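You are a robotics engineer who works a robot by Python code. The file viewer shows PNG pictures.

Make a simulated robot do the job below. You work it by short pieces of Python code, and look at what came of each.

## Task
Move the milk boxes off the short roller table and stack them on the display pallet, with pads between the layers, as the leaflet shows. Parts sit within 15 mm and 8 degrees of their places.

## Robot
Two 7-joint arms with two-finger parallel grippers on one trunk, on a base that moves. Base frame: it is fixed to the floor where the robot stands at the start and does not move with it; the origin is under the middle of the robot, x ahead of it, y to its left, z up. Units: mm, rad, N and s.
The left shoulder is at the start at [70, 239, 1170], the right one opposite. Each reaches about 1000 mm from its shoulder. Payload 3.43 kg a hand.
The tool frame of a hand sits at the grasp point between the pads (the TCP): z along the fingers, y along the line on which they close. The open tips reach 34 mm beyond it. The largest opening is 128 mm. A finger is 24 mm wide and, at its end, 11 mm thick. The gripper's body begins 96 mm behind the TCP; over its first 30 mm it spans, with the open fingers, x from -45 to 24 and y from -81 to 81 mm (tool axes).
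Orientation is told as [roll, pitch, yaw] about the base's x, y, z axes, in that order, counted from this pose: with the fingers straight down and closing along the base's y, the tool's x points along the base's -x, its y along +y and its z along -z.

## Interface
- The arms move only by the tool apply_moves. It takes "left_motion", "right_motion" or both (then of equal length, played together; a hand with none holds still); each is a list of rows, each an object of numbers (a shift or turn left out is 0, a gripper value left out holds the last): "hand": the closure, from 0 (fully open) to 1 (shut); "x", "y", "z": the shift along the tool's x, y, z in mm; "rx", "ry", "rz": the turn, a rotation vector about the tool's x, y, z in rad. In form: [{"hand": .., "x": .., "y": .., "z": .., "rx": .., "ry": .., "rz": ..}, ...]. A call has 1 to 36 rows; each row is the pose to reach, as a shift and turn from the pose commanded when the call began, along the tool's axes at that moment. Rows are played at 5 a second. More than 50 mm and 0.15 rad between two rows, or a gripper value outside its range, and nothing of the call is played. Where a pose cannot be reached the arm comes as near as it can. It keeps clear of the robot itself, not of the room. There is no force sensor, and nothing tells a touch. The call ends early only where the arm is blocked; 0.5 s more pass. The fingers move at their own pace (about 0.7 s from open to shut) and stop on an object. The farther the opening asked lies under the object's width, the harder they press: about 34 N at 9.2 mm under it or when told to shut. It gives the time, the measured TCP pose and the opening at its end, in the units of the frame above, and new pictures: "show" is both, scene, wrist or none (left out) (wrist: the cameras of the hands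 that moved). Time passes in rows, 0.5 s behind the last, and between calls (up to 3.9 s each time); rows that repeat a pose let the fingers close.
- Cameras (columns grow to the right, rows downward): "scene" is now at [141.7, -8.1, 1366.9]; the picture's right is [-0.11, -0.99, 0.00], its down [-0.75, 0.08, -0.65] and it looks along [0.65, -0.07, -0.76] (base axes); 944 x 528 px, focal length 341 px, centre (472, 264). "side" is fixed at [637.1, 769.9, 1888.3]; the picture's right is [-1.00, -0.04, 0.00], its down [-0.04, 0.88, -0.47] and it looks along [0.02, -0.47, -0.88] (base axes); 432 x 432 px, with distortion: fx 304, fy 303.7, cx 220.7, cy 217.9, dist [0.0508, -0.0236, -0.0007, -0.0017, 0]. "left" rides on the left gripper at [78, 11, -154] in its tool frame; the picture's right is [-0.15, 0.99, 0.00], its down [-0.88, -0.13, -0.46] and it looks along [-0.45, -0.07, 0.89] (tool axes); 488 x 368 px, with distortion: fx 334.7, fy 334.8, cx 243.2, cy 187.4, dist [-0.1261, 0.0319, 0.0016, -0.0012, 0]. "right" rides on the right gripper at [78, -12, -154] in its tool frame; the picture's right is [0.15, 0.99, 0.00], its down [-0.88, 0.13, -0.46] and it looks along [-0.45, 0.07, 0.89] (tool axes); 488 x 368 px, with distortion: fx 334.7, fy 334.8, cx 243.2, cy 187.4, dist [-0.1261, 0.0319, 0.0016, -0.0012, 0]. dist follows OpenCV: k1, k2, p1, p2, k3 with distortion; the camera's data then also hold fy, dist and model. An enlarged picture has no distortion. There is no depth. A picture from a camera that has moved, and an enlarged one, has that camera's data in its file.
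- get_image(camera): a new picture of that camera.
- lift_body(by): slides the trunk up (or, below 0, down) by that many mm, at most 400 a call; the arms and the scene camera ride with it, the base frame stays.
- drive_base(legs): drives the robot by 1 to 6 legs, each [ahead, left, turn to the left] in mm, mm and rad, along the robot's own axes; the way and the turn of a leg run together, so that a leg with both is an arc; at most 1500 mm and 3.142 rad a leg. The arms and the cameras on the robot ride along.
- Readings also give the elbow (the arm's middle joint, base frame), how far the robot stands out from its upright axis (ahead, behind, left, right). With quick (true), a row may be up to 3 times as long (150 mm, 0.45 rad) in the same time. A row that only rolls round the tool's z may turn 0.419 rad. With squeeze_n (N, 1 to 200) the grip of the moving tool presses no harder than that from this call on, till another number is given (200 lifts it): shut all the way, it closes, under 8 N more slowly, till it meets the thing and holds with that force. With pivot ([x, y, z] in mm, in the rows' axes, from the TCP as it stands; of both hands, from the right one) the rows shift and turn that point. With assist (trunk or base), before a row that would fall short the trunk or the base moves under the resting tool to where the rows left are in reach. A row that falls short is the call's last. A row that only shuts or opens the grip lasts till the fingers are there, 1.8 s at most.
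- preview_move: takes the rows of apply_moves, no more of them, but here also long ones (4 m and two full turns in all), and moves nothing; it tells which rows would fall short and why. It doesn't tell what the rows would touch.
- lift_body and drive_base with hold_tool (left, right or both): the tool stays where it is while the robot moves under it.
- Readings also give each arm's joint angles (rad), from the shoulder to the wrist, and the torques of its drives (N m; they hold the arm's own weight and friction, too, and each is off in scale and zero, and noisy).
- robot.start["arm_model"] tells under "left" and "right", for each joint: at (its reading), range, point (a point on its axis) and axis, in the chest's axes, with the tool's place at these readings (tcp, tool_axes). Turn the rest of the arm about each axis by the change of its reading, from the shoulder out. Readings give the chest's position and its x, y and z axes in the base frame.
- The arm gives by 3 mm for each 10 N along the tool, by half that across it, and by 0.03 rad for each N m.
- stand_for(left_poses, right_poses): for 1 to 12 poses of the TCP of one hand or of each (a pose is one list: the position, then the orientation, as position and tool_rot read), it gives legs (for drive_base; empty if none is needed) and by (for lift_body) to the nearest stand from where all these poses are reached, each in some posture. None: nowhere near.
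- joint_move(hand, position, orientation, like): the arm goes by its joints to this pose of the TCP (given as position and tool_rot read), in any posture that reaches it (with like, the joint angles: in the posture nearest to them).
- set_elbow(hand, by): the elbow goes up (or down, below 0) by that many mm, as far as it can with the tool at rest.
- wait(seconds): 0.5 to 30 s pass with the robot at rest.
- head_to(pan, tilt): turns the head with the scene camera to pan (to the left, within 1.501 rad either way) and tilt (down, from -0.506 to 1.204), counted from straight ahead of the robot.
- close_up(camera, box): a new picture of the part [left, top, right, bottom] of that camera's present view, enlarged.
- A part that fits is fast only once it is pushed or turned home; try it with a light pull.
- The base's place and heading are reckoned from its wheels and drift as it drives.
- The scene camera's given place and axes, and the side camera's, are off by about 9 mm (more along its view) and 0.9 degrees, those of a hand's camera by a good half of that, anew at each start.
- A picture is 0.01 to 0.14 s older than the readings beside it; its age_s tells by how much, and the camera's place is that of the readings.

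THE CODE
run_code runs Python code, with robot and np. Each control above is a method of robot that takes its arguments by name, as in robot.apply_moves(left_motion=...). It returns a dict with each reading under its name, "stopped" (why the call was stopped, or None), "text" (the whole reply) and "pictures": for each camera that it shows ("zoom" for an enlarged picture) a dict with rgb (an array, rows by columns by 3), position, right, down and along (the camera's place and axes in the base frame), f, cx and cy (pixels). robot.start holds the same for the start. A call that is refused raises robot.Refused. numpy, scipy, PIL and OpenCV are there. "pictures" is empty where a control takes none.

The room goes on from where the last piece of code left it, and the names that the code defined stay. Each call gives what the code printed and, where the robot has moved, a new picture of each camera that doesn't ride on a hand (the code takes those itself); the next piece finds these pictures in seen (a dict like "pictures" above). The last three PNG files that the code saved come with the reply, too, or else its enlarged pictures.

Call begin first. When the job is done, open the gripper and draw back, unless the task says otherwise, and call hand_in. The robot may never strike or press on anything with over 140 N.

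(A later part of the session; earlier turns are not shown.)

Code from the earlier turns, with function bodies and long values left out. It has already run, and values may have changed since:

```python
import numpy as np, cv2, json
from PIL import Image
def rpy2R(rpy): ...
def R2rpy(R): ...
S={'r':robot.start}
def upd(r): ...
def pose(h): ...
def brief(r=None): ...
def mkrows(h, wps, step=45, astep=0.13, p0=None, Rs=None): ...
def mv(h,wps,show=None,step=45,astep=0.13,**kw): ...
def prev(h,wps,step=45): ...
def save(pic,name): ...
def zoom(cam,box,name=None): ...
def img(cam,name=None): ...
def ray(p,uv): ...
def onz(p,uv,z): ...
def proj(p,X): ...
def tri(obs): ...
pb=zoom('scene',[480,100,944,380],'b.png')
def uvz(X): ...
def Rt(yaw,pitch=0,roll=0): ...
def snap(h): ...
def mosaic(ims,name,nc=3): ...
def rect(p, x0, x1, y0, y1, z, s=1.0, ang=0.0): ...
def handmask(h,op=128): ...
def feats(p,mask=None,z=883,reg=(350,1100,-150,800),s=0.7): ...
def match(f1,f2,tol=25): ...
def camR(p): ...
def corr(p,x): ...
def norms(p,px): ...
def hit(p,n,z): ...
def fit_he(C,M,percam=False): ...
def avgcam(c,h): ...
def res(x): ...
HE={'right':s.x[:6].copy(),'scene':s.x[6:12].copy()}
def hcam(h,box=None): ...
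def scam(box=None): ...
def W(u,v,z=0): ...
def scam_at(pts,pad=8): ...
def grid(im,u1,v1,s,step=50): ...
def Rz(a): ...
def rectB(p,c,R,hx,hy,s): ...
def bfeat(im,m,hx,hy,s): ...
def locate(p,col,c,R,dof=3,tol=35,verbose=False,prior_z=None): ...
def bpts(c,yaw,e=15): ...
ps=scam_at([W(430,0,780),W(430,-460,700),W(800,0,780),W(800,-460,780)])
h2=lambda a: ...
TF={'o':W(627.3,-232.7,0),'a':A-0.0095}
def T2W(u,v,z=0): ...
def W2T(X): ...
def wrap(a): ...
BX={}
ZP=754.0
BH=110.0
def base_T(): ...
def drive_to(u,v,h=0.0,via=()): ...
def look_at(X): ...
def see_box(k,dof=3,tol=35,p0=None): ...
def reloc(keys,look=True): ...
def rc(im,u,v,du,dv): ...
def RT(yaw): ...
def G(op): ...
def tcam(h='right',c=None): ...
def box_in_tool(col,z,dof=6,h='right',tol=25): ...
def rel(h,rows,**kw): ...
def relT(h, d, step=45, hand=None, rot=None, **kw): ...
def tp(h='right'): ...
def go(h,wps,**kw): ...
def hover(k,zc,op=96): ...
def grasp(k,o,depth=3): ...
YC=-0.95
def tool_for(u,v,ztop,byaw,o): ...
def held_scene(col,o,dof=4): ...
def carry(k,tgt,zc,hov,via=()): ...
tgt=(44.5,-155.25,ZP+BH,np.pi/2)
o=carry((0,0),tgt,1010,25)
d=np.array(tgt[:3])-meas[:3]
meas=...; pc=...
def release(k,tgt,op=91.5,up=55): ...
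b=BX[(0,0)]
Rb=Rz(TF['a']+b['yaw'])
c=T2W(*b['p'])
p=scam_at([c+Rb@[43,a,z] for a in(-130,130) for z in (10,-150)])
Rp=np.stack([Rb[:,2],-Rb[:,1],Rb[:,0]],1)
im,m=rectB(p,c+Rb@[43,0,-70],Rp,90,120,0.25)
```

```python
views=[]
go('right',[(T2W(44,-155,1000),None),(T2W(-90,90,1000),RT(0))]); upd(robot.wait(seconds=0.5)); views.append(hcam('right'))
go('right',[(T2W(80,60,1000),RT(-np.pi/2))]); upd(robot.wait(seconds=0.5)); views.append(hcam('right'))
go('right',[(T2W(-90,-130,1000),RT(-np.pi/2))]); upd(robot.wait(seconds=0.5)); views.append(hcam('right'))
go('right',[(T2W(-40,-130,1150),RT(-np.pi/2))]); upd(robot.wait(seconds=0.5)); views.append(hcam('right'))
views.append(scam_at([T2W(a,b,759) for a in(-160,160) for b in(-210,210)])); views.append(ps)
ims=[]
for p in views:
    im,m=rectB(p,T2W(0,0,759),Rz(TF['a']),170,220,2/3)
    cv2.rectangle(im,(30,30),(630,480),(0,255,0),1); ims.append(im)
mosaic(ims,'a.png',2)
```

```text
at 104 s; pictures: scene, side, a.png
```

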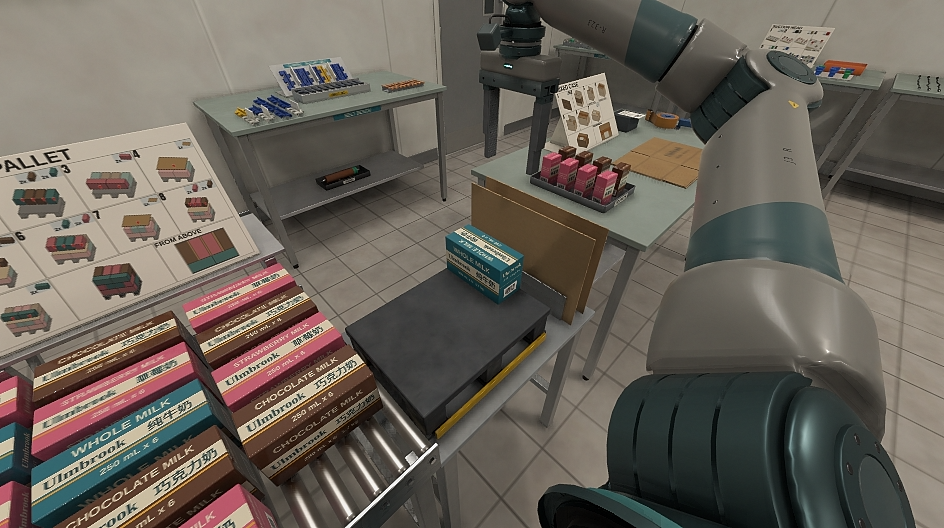

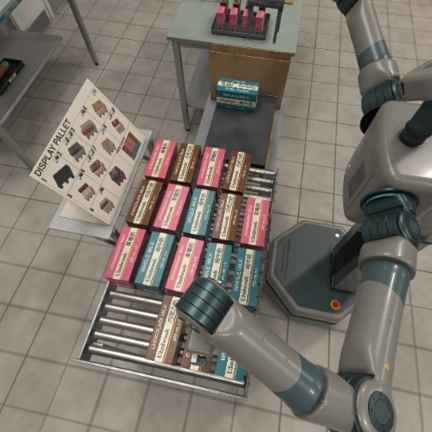

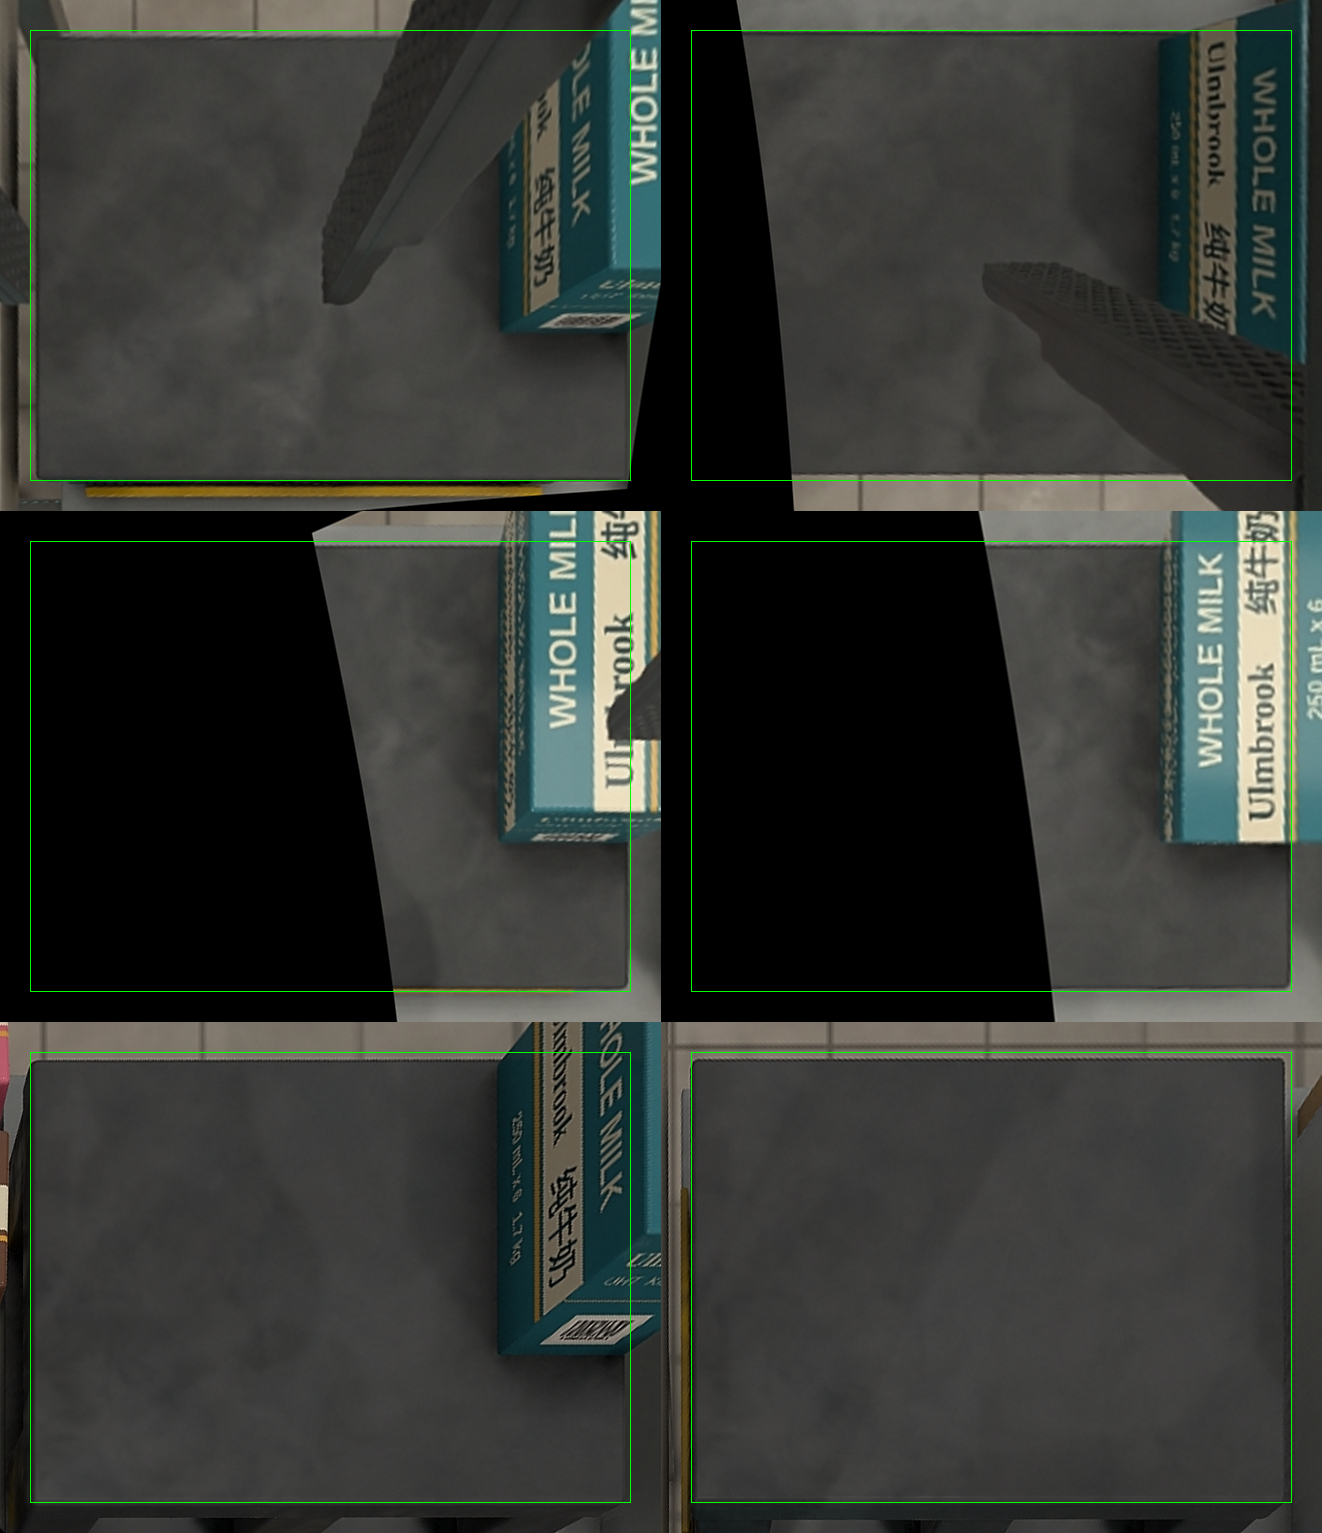

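```python
ZP=759.0; BH=111.0
def grasp(k,o,depth=3):
    c=o['c']; rz=float(o['rv'][2])
    assert abs(c[0])<12 and abs(c[1])<12 and abs(c[2]-52)<6 and abs(rz)<0.08 and o['n']>60
    base=dict(x=float(c[0]),y=float(c[1]-YC),rz=rz)
    rows=[dict(base,z=0.),dict(base,z=8.)]+[dict(base,z=float(z)) for z in np.linspace(20,c[2]+depth,4)]
    r=rel('right',rows); assert not r['stopped']
    o2,_=box_in_tool(BX[k]['col'],-depth); print('  down',o2['c'],o2['rv'])
    assert abs(o2['c'][2]+depth)<3 and abs(o2['c'][1]-YC)<4
    r=rel('right',[dict(hand=1.0)]*2); assert 83<r['right_opening']<89,r['right_opening']
    r=relT('right',[0,0,30],step=12)
    o2,p=box_in_tool(BX[k]['col'],-depth); print('  lifted',o2['c'],o2['rv'],'open',r['right_opening'])
    assert abs(o2['c'][2]+depth)<3.5 and np.abs(o2['rv']).max()<0.04
    BX[k]['where']='hand'
    return o2,p
def est(col,o):
    pred,meas,pc=held_scene(col,o)
    if meas is None or np.abs(meas[:3]-pred[:3]).max()>6: return pred,pc
    return 0.7*meas+0.3*pred,pc
def place(k,tgt,zc,off=(0,0),via=()):
    col=BX[k]['col']; u,v,zt,by=tgt
    o=carry(k,(u+off[0],v+off[1],zt,by),zc,45,via)
    e,pc=est(col,o)
    d=np.array([u+off[0],v+off[1],zt+7])-e[:3]; dy=wrap(by-e[3])
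    assert np.abs(d[:2]).max()<8 and abs(dy)<0.04
    relT('right',[d[0],d[1],0],rot=[0,0,dy]); relT('right',[0,0,d[2]],step=13)
    if off!=(0,0): relT('right',[-off[0],-off[1],0],step=5)
    e,pc=est(col,o); d=np.array([u,v,zt])-e[:3]
    assert np.abs(d[:2]).max()<5 and -11<d[2]<-2,d
    if np.abs(d[:2]).max()>0.8: relT('right',[d[0],d[1],0])
    relT('right',[0,0,d[2]-2.5],step=4)
    e,pc=est(col,o)
    assert abs(e[2]-zt)<2.5,e
    return release(k,tgt)
def job(k,tgt,zc,off=(0,0)):
    print('BOX',k,BX[k]['col'],'->',tgt)
    o,p=hover(k,zc); grasp(k,o); return place(k,tgt,zc,off)
L1=ZP+BH
p=job((1,0),(43.5,-51,L1,np.pi/2),1010); save(p,'a.png')
```

```text
BOX (1, 0) B -> (43.5, -51, 870.0, 1.5707963267948966)
hover [-37.262 335.824 926.7     0.     -0.001  -1.592] open 95.8 box in tool [ 0.977 -0.524 54.453] [0.003 0.001 0.006] 329 0.19
  down [-1.13   0.209 -4.413] [-0.001  0.001 -0.003]
  lifted [-1.115 -0.656 -4.406] [0.002 0.003 0.003] open 85.7
  in hand [-1.171 -0.66  -4.389] [0.002 0.003 0.004] 85.7
  held: by arm [ 43.224 -52.902 915.088   1.57 ] scene [ 41.889 -51.227 915.737   1.569] 204 0.19
  held: by arm [ 44.485 -51.198 877.188   1.569] scene [ 43.369 -49.802 877.554   1.569] 188 0.16
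  held: by arm [ 46.226 -52.027 870.293   1.57 ] scene [ 44.089 -50.242 869.644   1.569] 205 0.15
  released [ 43.558 -51.389 862.5    -0.001  -0.002   0.003] 91.8
  placed: hand [ 45.36  -51.377 869.575] 1.569 tilt [0.003 0.005]
  placed: scene [ 43.652 -49.723 870.065] 1.569 235
  error [0.152 1.277 0.065] -0.002
at 126 s; pictures: scene, side, a.png
```

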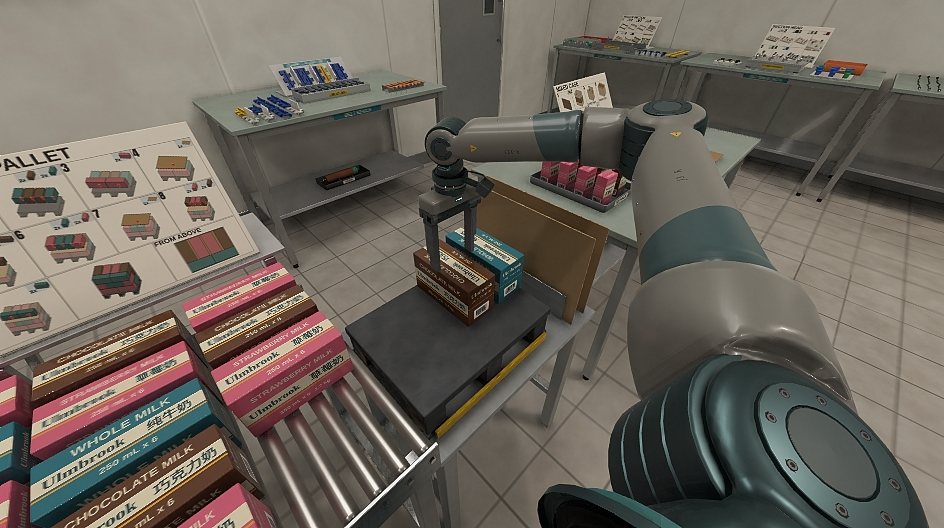

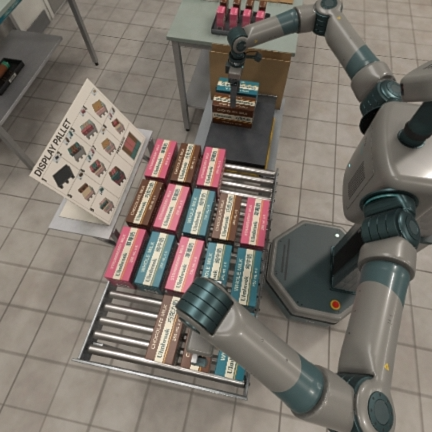

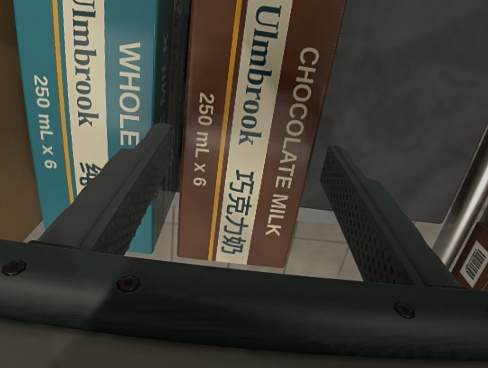

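```python
p=job((1,1),(43.5,52.5,L1,np.pi/2),1010)
p=job((2,1),(43.5,155,L1,np.pi/2),1010); save(p,'a.png')
```

```text
BOX (1, 1) B -> (43.5, 52.5, 870.0, 1.5707963267948966)
hover [-40.75  551.672 925.8     0.002  -0.001  -1.546] open 95.6 box in tool [-1.699  2.601 53.456] [ 0.006 -0.     0.006] 321 0.2
  down [-0.954 -0.622 -2.773] [ 0.003  0.001 -0.003]
  lifted [-1.151 -0.642 -2.985] [0.003 0.003 0.002] open 85.5
  in hand [-1.181 -0.664 -2.959] [0.003 0.004 0.004] 85.5
  held: by arm [ 42.733  52.784 914.96    1.571] scene [ 41.213  53.523 915.38    1.569] 221 0.14
  held: by arm [ 46.608  50.531 875.86    1.571] scene [ 44.047  52.508 876.968   1.568] 221 0.17
  held: by arm [ 45.146  52.856 869.865   1.568] scene [ 43.557  52.751 869.64    1.569] 214 0.17
  released [ 42.958  52.257 864.6     0.007  -0.007   0.003] 91.9
  placed: hand [ 44.793  51.63  869.331] 1.571 tilt [0.012 0.006]
  placed: scene [ 42.852  53.131 870.291] 1.569 280
  error [-0.648  0.631  0.291] -0.002
BOX (2, 1) T -> (43.5, 155, 870.0, 1.5707963267948966)
hover [ 71.933 549.98  923.9     0.      0.001  -1.557] open 95.8 box in tool [-0.834 -2.933 52.489] [-0.    -0.003 -0.   ] 271 0.19
  down [ 0.75  -0.371 -3.056] [-0.002 -0.001 -0.001]
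  lifted [ 0.707 -0.957 -3.088] [-0.001 -0.002 -0.   ] open 85.8
  in hand [ 0.644 -0.947 -3.061] [ 0.    -0.002  0.   ] 85.8
  held: by arm [ 43.752 156.882 914.662   1.568] scene [ 43.367 157.021 914.381   1.567] 249 0.12
  held: by arm [ 44.284 152.705 879.062   1.576] scene [ 43.804 152.473 876.704   1.577] 258 0.15
  held: by arm [ 42.958 156.147 870.661   1.576] scene [ 41.922 155.943 869.496   1.576] 262 0.14
  released [ 43.551 157.395 865.9    -0.      0.001   0.005] 92.0
  placed: hand [ 43.228 155.651 870.492] 1.575 tilt [0. 0.]
  placed: scene [ 41.636 156.186 869.804] 1.576 297
  error [-1.864  1.186 -0.196] 0.005
at 171 s; pictures: scene, side, a.png
```

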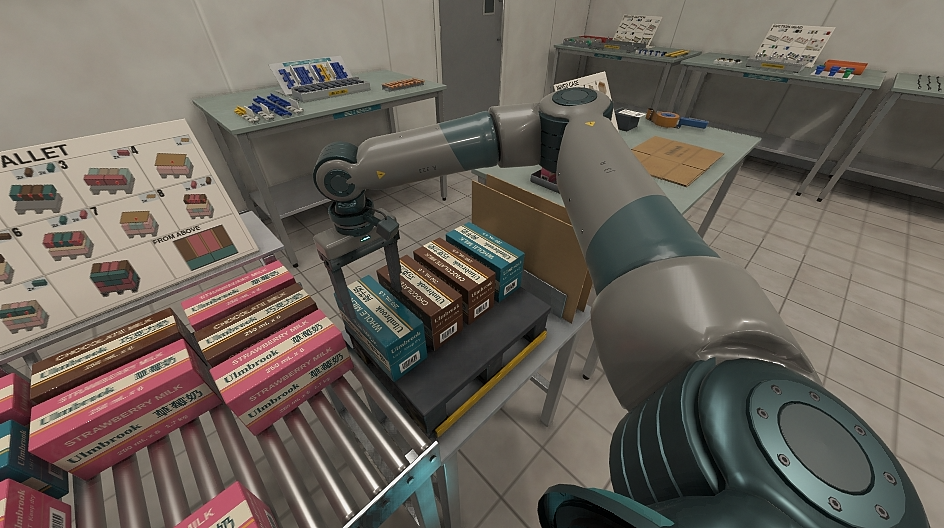

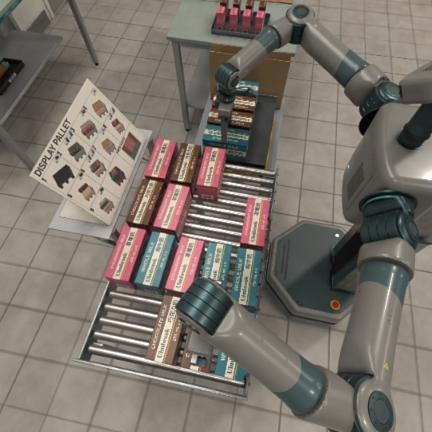

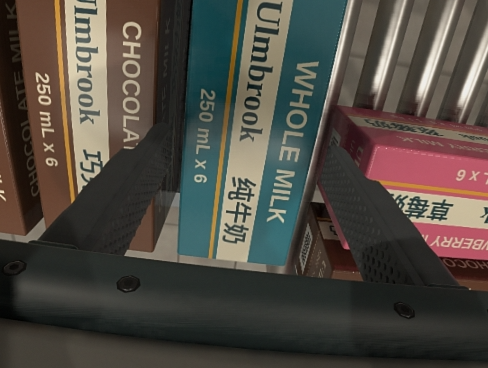

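```python
p=job((2,0),(-116,-98.5,L1,0.0),1010)
p=job((0,1),(-116,100.5,L1,0.0),1010,off=(0,10)); save(p,'a.png')
```

```text
BOX (2, 0) P -> (-116, -98.5, 870.0, 0.0)
hover [ 69.429 335.665 925.5    -0.004   0.001  -1.547] open 95.7 box in tool [ 0.399 -0.746 53.459] [-0.003 -0.002  0.   ] 329 0.16
  down [-0.383  0.118 -4.067] [-0.003 -0.001  0.   ]
  lifted [-0.625 -1.221 -3.978] [ 0.    -0.001  0.001] open 85.7
  in hand [-0.666 -1.211 -3.929] [ 0.001 -0.001  0.001] 85.7
  held: by arm [-115.641  -98.376  912.531    0.002] scene [-116.931  -98.717  912.825   -0.001] 295 0.11
  held: by arm [-115.614  -97.258  878.529    0.002] scene [-116.418  -98.201  877.999   -0.001] 291 0.14
  held: by arm [-115.127  -97.076  871.633    0.001] scene [-115.787  -98.779  868.859   -0.002] 277 0.17
  released [-113.852  -96.207  864.5     -0.001   -0.003   -1.569] 91.7
  placed: hand [-115.19   -97.289  869.719] 0.0 tilt [0.003 0.001]
  placed: scene [-116.352  -97.437  869.943] -0.001 366
  error [-0.352  1.063 -0.057] -0.001
BOX (0, 1) P -> (-116, 100.5, 870.0, 0.0)
hover [-142.3    550.575  926.8     -0.002    0.002   -1.555] open 95.9 box in tool [-2.588 -3.787 54.34 ] [ 0.002 -0.004  0.001] 330 0.17
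  down [ 0.58  -0.067 -1.253] [-0.002 -0.003  0.001]
  lifted [ 0.597 -1.212 -1.234] [ 0.001 -0.005  0.001] open 85.9
  in hand [ 0.6   -1.219 -1.266] [ 0.001 -0.005  0.001] 85.9
  held: by arm [-117.71   109.145  918.469   -0.003] scene [-117.702  109.51   918.818   -0.006] 148 0.17
  held: by arm [-115.587  100.961  875.366    0.002] scene [-116.582  100.602  875.542    0.004] 148 0.21
  held: by arm [-115.696  100.338  870.266    0.002] scene [-116.793  101.482  870.26     0.004] 138 0.19
  released [-114.483   99.138  866.       0.       0.007   -1.567] 91.9
  placed: hand [-116.029  100.81   868.177] 0.002 tilt [ 0.004 -0.008]
  placed: scene [-116.811  101.312  870.041] 0.004 196
  error [-0.811  0.812  0.041] 0.004
at 215 s; pictures: scene, side, a.png
```

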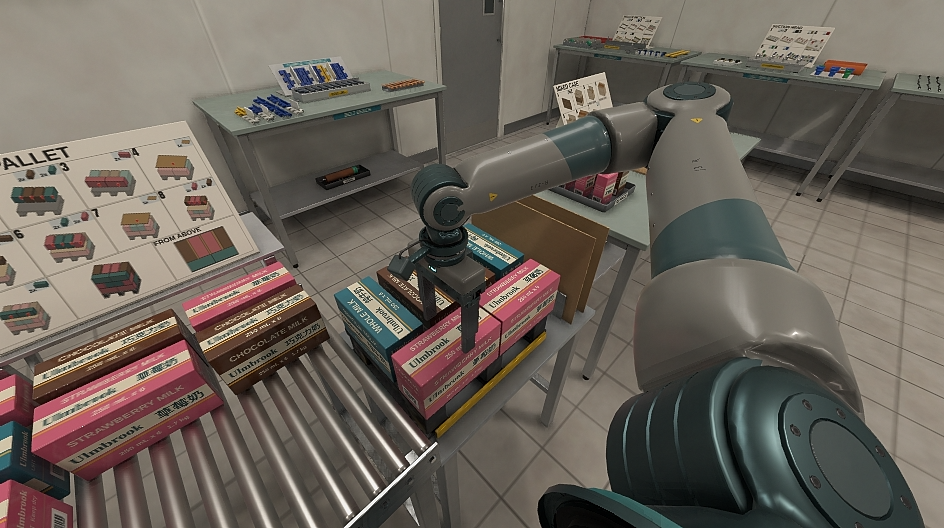

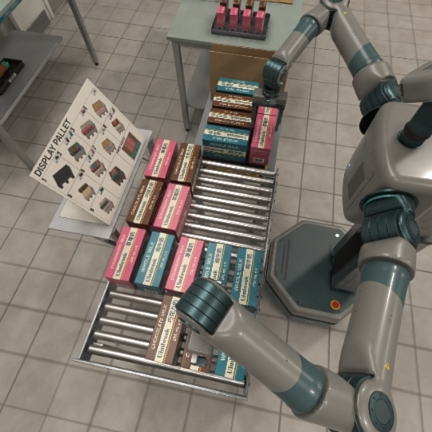

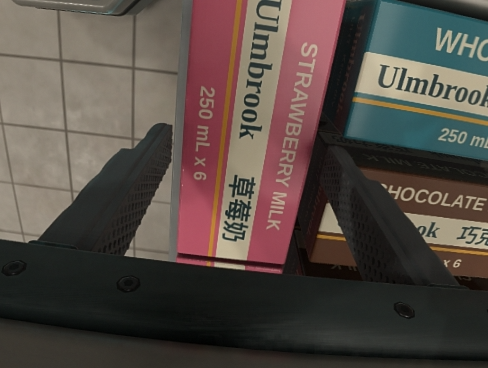

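```python
def upd_box(k,dof=4,tol=20):
    m=see_box(k,dof=dof,tol=tol)
    if m and m['n']>=40:
        BX[k].update(p=W2T(m['c']),yaw=wrap(m['yaw']-TF['a'])); print('  box',k,BX[k]['p'],round(BX[k]['yaw'],3),m['n']); return True
    print('  box',k,'not seen'); return False
def push(k,ut,zb,first=True):
    b=BX[k]; u,v,zt=b['p']; us=u-43-12-14; cur=tp(); zp=zb+22+34
    if first: w=[(T2W(cur[0],cur[1],zt+70),None),(T2W(us,v,zt+70),RT(0),G(100)),(T2W(us,v,zp),None,None,30)]
    else: w=[(T2W(us,v,zp),RT(0),None,30)]
    go('right',w); cur=tp(); print('  push from',cur)
    relT('right',[0,v-cur[1],0])
    relT('right',[ut-55-cur[0]-1,0,0],step=4)
    for i in range(3):
        print('  at',tp())
        if not upd_box(k): break
        e=ut-b['p'][0]
        if e<1.2: break
        relT('right',[min(e,4),0,0],step=3)
    relT('right',[us-tp()[0],0,0],step=15)
    upd_box(k)
push((0,1),-100,ZP)
save(scam_at([T2W(a,b,z) for a in(-200,150) for b in(-200,200) for z in (760,900)]),'a.png')
```

```text
push from [-185.107  100.836  817.3     -0.      -0.002    0.001]
  at [-160.159  103.041  816.4      0.      -0.002    0.003]
  box (0, 1) [-105.522  101.286  870.184] -0.001 63
  at [-154.113  101.82   816.8      0.      -0.002    0.003]
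  box (0, 1) [-100.6    101.063  870.299] -0.001 64
  box (0, 1) [-100.284  100.899  870.011] -0.0 140
at 223 s; pictures: scene, side, a.png
```

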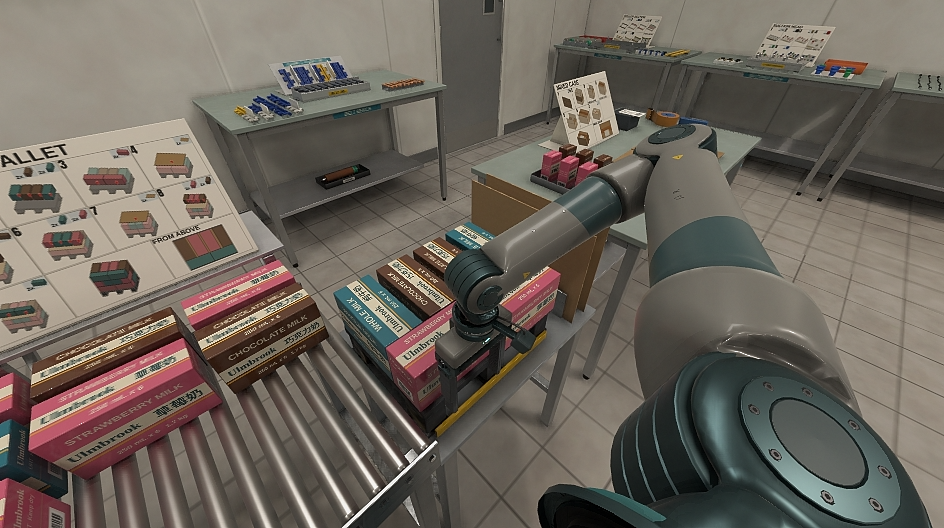

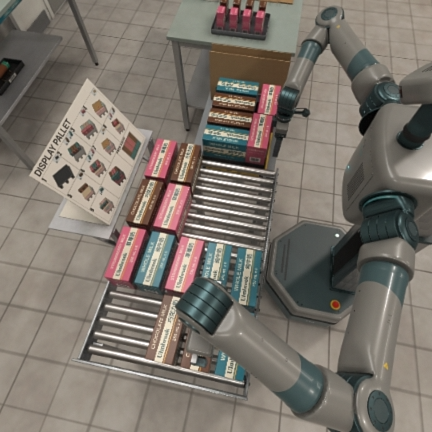

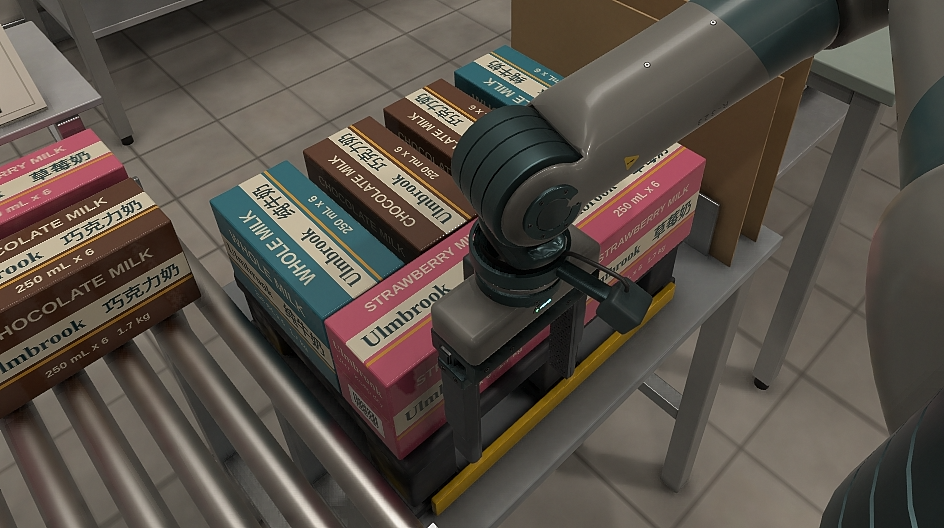

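```python
push((2,0),-100,ZP,first=False)
cur=tp(); go('right',[(T2W(cur[0],cur[1],1120),None),(T2W(0,-200,1150),RT(-np.pi/2),G(128))]); upd(robot.wait(seconds=0.5))
for k in [(0,0),(1,0),(1,1),(2,1),(2,0),(0,1)]: upd_box(k)
pp=scam_at([T2W(a,b,z) for a in(-210,210) for b in(-240,-350) for z in (670,960)]); save(pp,'a.png')
ph=hcam('right'); Image.fromarray(cv2.resize(ph['rgb'],None,fx=2,fy=2,interpolation=cv2.INTER_CUBIC)).save('b.png')
```

```text
push from [-182.061  -98.497  812.9      0.002    0.003    0.001]
  at [-158.805  -97.15   812.7     -0.       0.001    0.   ]
  box (2, 0) [-106.22   -97.646  869.711] -0.0 128
  at [-155.661  -97.894  814.4     -0.       0.001    0.   ]
  box (2, 0) [-102.314  -97.633  869.77 ] -0.0 129
  at [-153.184  -98.233  813.9      0.002    0.001    0.   ]
  box (2, 0) [-99.846 -97.569 869.752] 0.0 128
  box (2, 0) [-100.256  -97.358  870.079] -0.0 270
  box (0, 0) [  44.639 -154.204  869.942] 1.571 333
  box (1, 0) [ 43.66  -49.854 870.069] 1.569 408
  box (1, 1) [ 43.064  52.934 870.081] 1.568 397
  box (2, 1) [ 41.549 156.139 869.866] 1.576 351
  box (2, 0) [-100.202  -97.413  870.139] -0.0 453
  box (0, 1) [-100.522  100.979  870.262] -0.0 403
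at 238 s; pictures: scene, side, a.png, b.png
```

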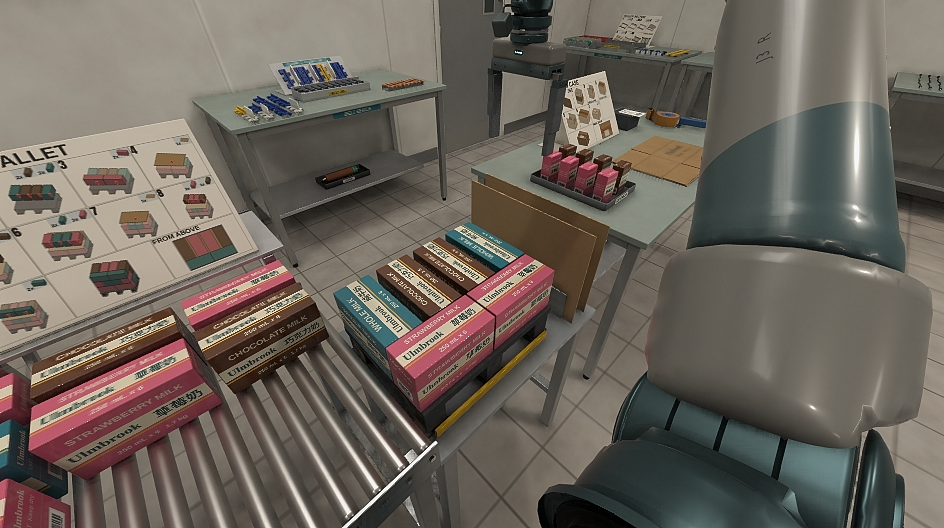

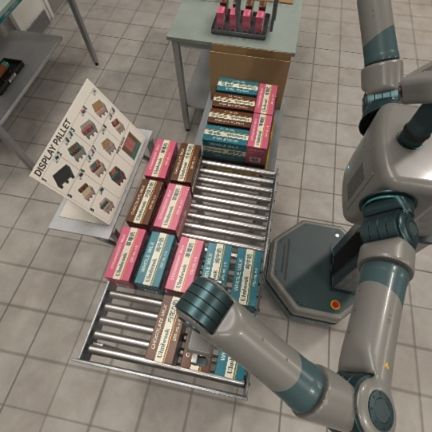

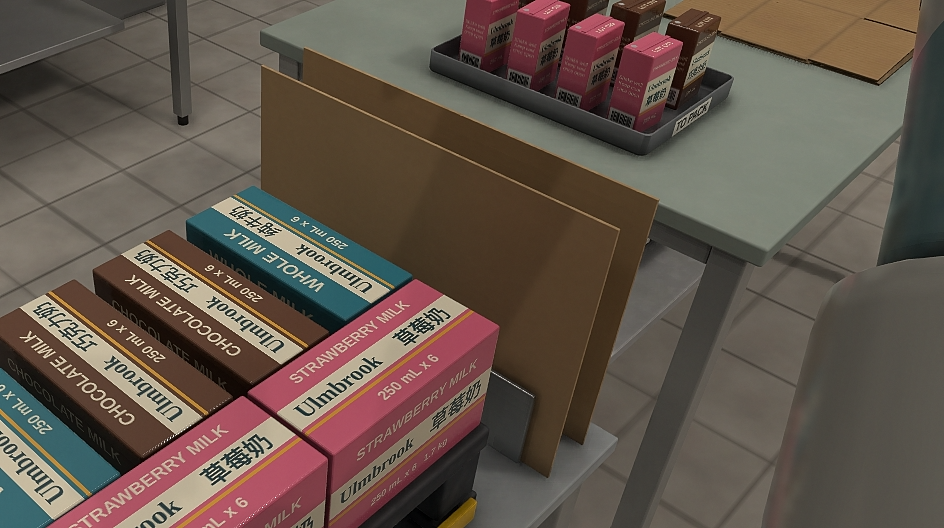

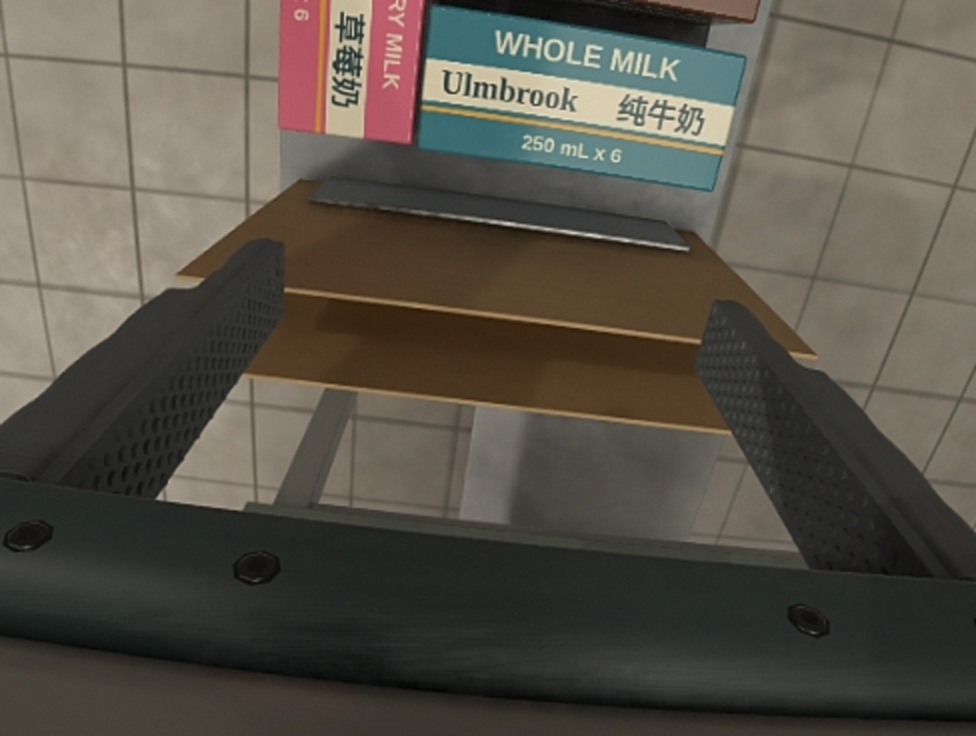

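```python
for nm,a,b in [('p1 top far',(261,65),(817,357)),('p1 top near',(620,229),(177,275)),('p1 bot near',(547,478),(301,180)),('plate near',(534,396),(309,200))]:
    X,e=tri([(pp,a),(ph,h2(b))]); print(nm,W2T(X),e)
for nm,a,b in [('p2 top far',(304,48),(677,69)),('p2 top near',(658,200),(895,391)),('p2 bot near',(583,445),(614,513)),('p1 top far',(261,65),(617,65)),('p1 top near',(620,229),(806,379))]:
    X,e=tri([(pp,a),(corr(pb,HE['scene']),b)]); print(nm,W2T(X),e)
pz=hcam('right',[60,100,200,205]); save(pz,'a.png')
```

```text
p1 top far [ 211.018 -273.801  941.159] [0.3, 0.3]
p1 top near [-179.682 -274.18   941.625] [1.0, 1.0]
p1 bot near [-179.109 -274.842  654.511] [0.3, 0.3]
plate near [-148.7   -270.321  744.92 ] [0.5, 0.5]
p2 top far [ 204.212 -326.956  945.533] [1.0, 1.0]
p2 top near [-181.104 -330.002  944.329] [0.5, 0.5]
p2 bot near [-183.653 -324.428  667.753] [1.0, 1.0]
p1 top far [ 208.491 -271.01   942.939] [0.1, 0.1]
p1 top near [-184.695 -263.288  950.659] [0.6, 0.6]
at 238 s; pictures: a.png
```

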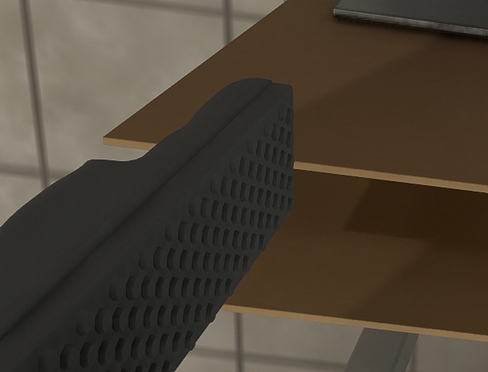

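```python
go('right',[(T2W(0,-80,1120),RT(-0.3),G(40))])
drive_to(-560,280,0.0)
reloc([(3,0),(4,0),(3,1),(2,1),(0,1),(1,2)])
go('right',[(T2W(15.7,-275.5,1080),RT(0)),(T2W(15.7,-275.5,1000),RT(0),G(34),25)]); upd(robot.wait(seconds=0.5)); brief(); print(tp())
look_at(T2W(0,-200,900))
ph=hcam('right'); Image.fromarray(cv2.resize(ph['rgb'],None,fx=2,fy=2,interpolation=cv2.INTER_CUBIC)).save('b.png')
pp=scam_at([T2W(a,b,z) for a in(-210,230) for b in(-240,-350) for z in (800,1000)]); save(pp,'a.png')
print(proj(ph,[T2W(a,-274,941.4) for a in (-50,0,50)])*2+0.5)
print(proj(pp,[T2W(a,-274,941.4) for a in (-179.7,211)]))
```

```text
base now [-558.572  277.563    0.005]
  reloc shift [-0.388  0.356] turn 0.0009 res 1.37 6
t 247.2 stopped None
  left [631.9, 523.4, 1151.5] [-0.001, 0.003, -0.148] open 127.7 q [2.236, 1.307, -1.747, 1.667, 1.799, -2.016, 0.396] elb [354.1, 652.7, 1240.4]
  right [561.5, -590.3, 999.3] [0.002, 0.002, -0.148] open 33.5 q [-0.663, 2.161, 0.375, 1.545, -1.079, 1.243, -2.946] elb [235.3, -578.8, 1332.8]
  base [77.3, 40.0, -0.143] chest [80.8, 41.1, 1153.9]
[  13.506 -274.599  999.3      0.002    0.002   -0.001]
[[528.651  80.893]
 [504.841 241.068]
 [484.742 375.999]]
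[[628.628 312.96 ]
 [258.981 117.466]]
at 249 s; pictures: scene, side, b.png, a.png
```

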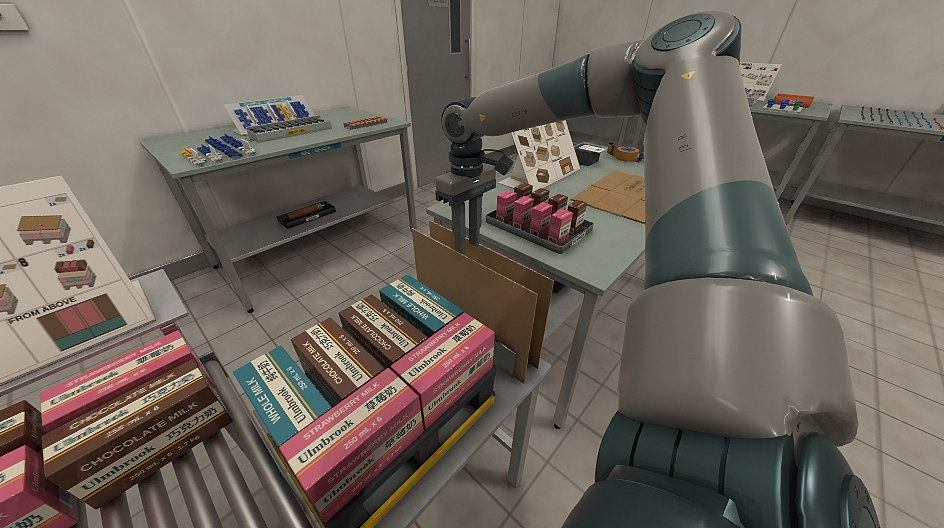

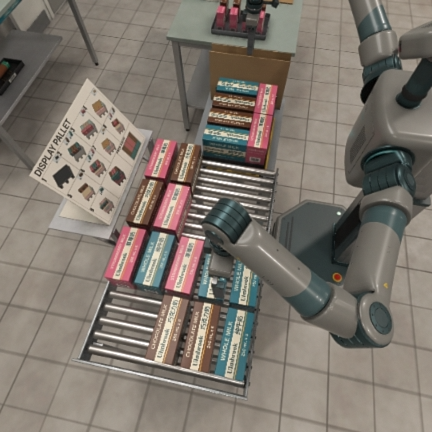

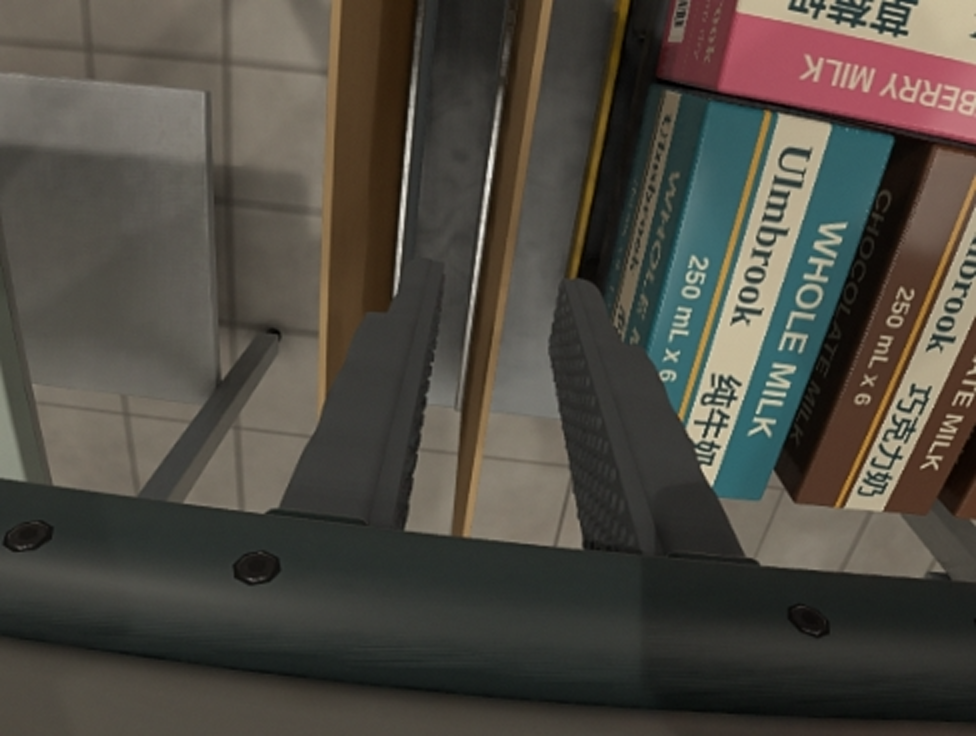

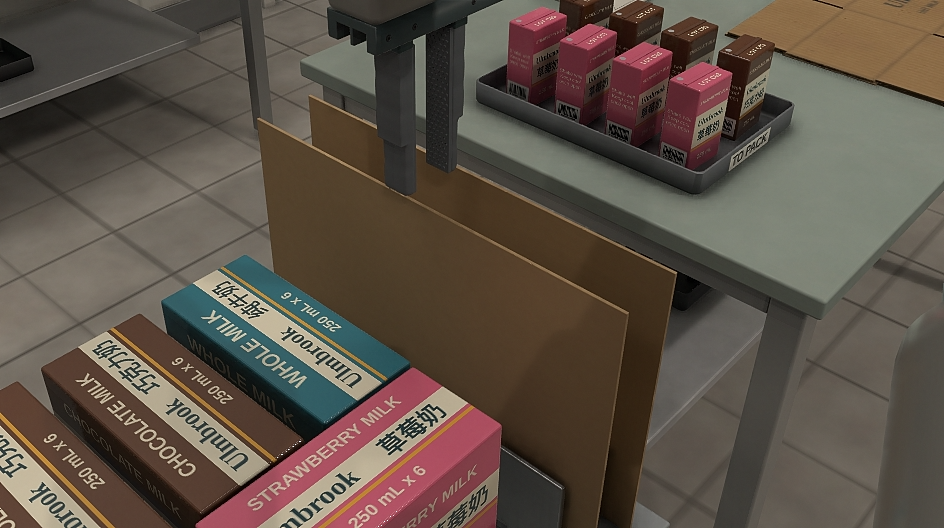

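```python
pt=tcam('right'); 
def edge_y(pt,zt):
    g=pt['rgb'].astype(float); out=[]
    for row in (20,60,100,140,180,220):
        c0=proj(pt,[[x,0,zt] for x in np.arange(-100,110,2.)]); cx=int(np.interp(row,c0[::-1,1],c0[::-1,0]))
        seg=g[row-1:row+2,cx-18:cx+19].mean(0); sc_=seg[:,0]-seg[:,2]; sc_=np.maximum(sc_-0.85*sc_.max(),0)
        x=cx-18+(sc_*np.arange(len(sc_))).sum()/sc_.sum(); out.append(onz(pt,(x,row),zt))
    return np.array(out)
E=edge_y(pt,58); print(E); k_=np.polyfit(E[:,0],E[:,1],1); print(k_)
assert abs(k_[1])<6 and abs(k_[0])<0.03
base=dict(x=-2.0,y=float(k_[1]-YC),rz=float(k_[0]))
rel('right',[dict(base,z=float(z)) for z in (0,12,25,38,50)])
print(tp())
rel('right',[dict(hand=G(14)),dict(hand=G(14)),dict(hand=1.0),dict(hand=1.0)]); print(S['r']['right_opening'],tp())
save(scam_at([T2W(a,b,z) for a in(-210,230) for b in(-240,-350) for z in (800,1000)]),'a.png')
relT('right',[0,0,110],step=15); print(S['r']['right_opening'],tp())
save(scam_at([T2W(a,b,z) for a in(-210,230) for b in(-240,-350) for z in (700,1100)]),'b.png')
```

```text
[[ 75.368   1.945  58.   ]
 [ 52.239   1.981  58.   ]
 [ 27.345   2.022  58.   ]
 [  0.187   2.1    58.   ]
 [-29.909   2.215  58.   ]
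 [-63.846   2.344  58.   ]]
[-0.003  2.131]
[  16.638 -270.495  950.1      0.001    0.004   -0.001]
1.8 [  16.469 -270.722  950.2     -0.003    0.003    0.003]
1.8 [  18.723 -271.601 1059.8     -0.003    0.001    0.003]
at 254 s; pictures: scene, side, a.png, b.png
```

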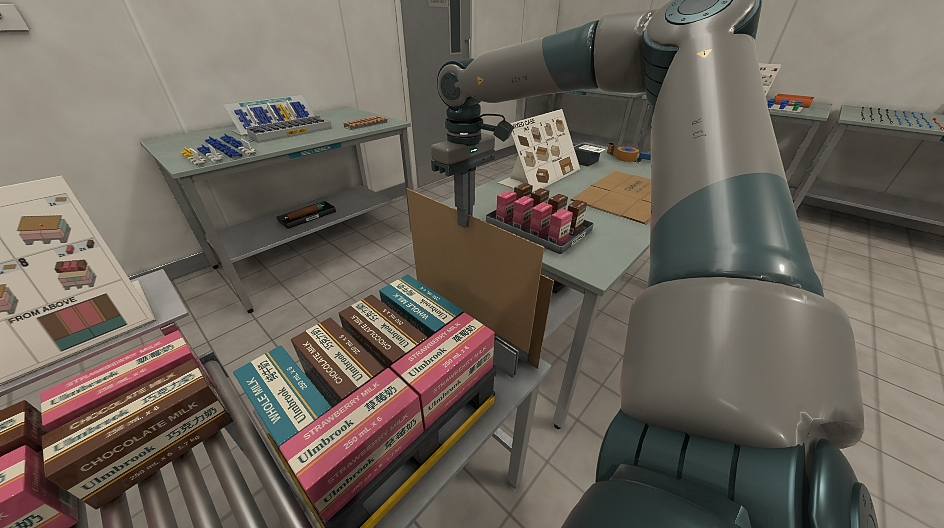

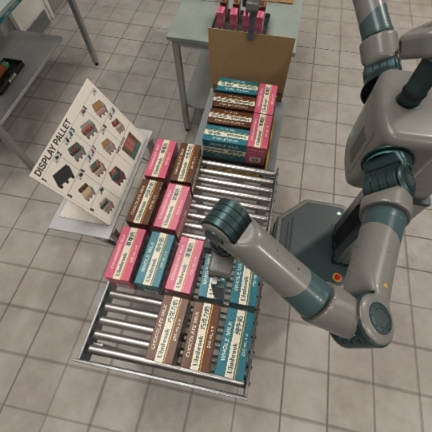

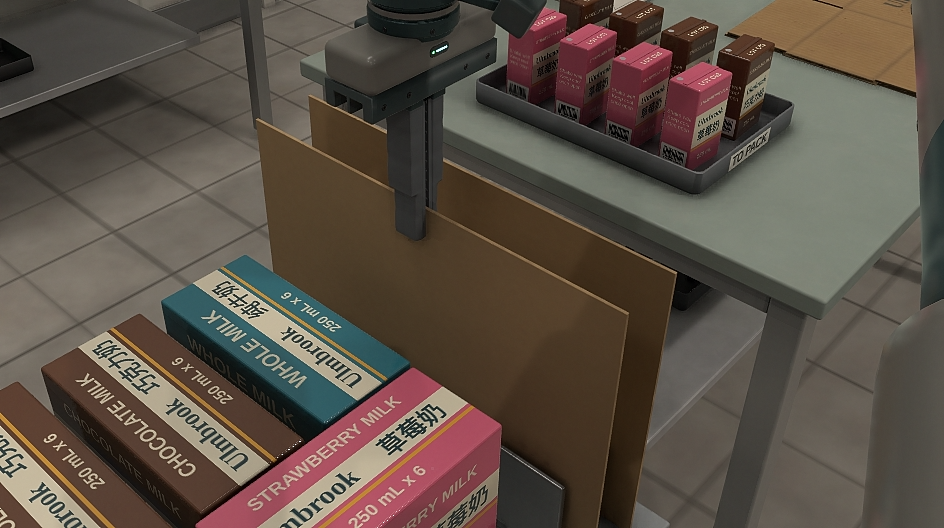

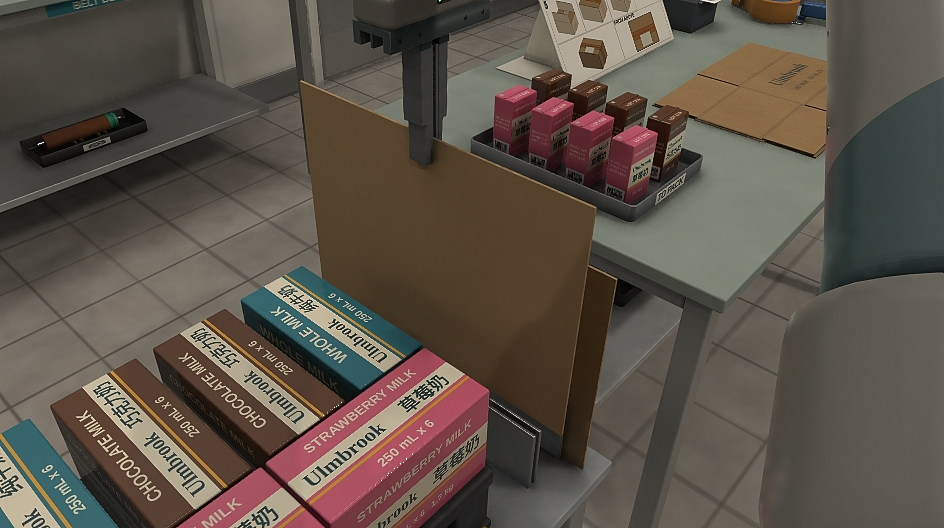

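```python
relT('right',[0,0,70],step=25)
upd(robot.lift_body(by=130)); print(tp()); brief()
look_at(T2W(0,-270,1100))
P,R=pose('right')
pp=scam_at([P+R@[a,0,z] for a in(-210,210) for z in (-20,310)])
Rp=np.stack([-R[:,2],R[:,0]*-1,R[:,1]*-1],1)
im,m=rectB(pp,P+R@[0,YC+1.5,150],Rp,170,220,0.5)
cv2.rectangle(im,(int((220-195.5)*2),int((8+20)*2)),(int((220+195.5)*2),int((8+20+282)*2)),(0,255,0),1)
Image.fromarray(im).save('a.png')
```

```text
[  17.825 -273.048 1260.2     -0.001    0.003    0.003]
t 256.9 stopped None
  left [633.1, 523.0, 1281.5] [-0.001, 0.005, -0.148] open 127.7 q [2.239, 1.306, -1.749, 1.667, 1.801, -2.018, 0.398] elb [352.6, 652.6, 1366.1]
  right [566.0, -589.4, 1260.2] [-0.001, 0.003, -0.144] open 1.8 q [-0.539, 2.222, 0.469, 1.405, -1.005, 1.508, -3.007] elb [226.6, -556.6, 1500.7]
  base [77.3, 40.0, -0.143] chest [81.0, 40.9, 1282.4]
at 258 s; pictures: scene, side, a.png
```

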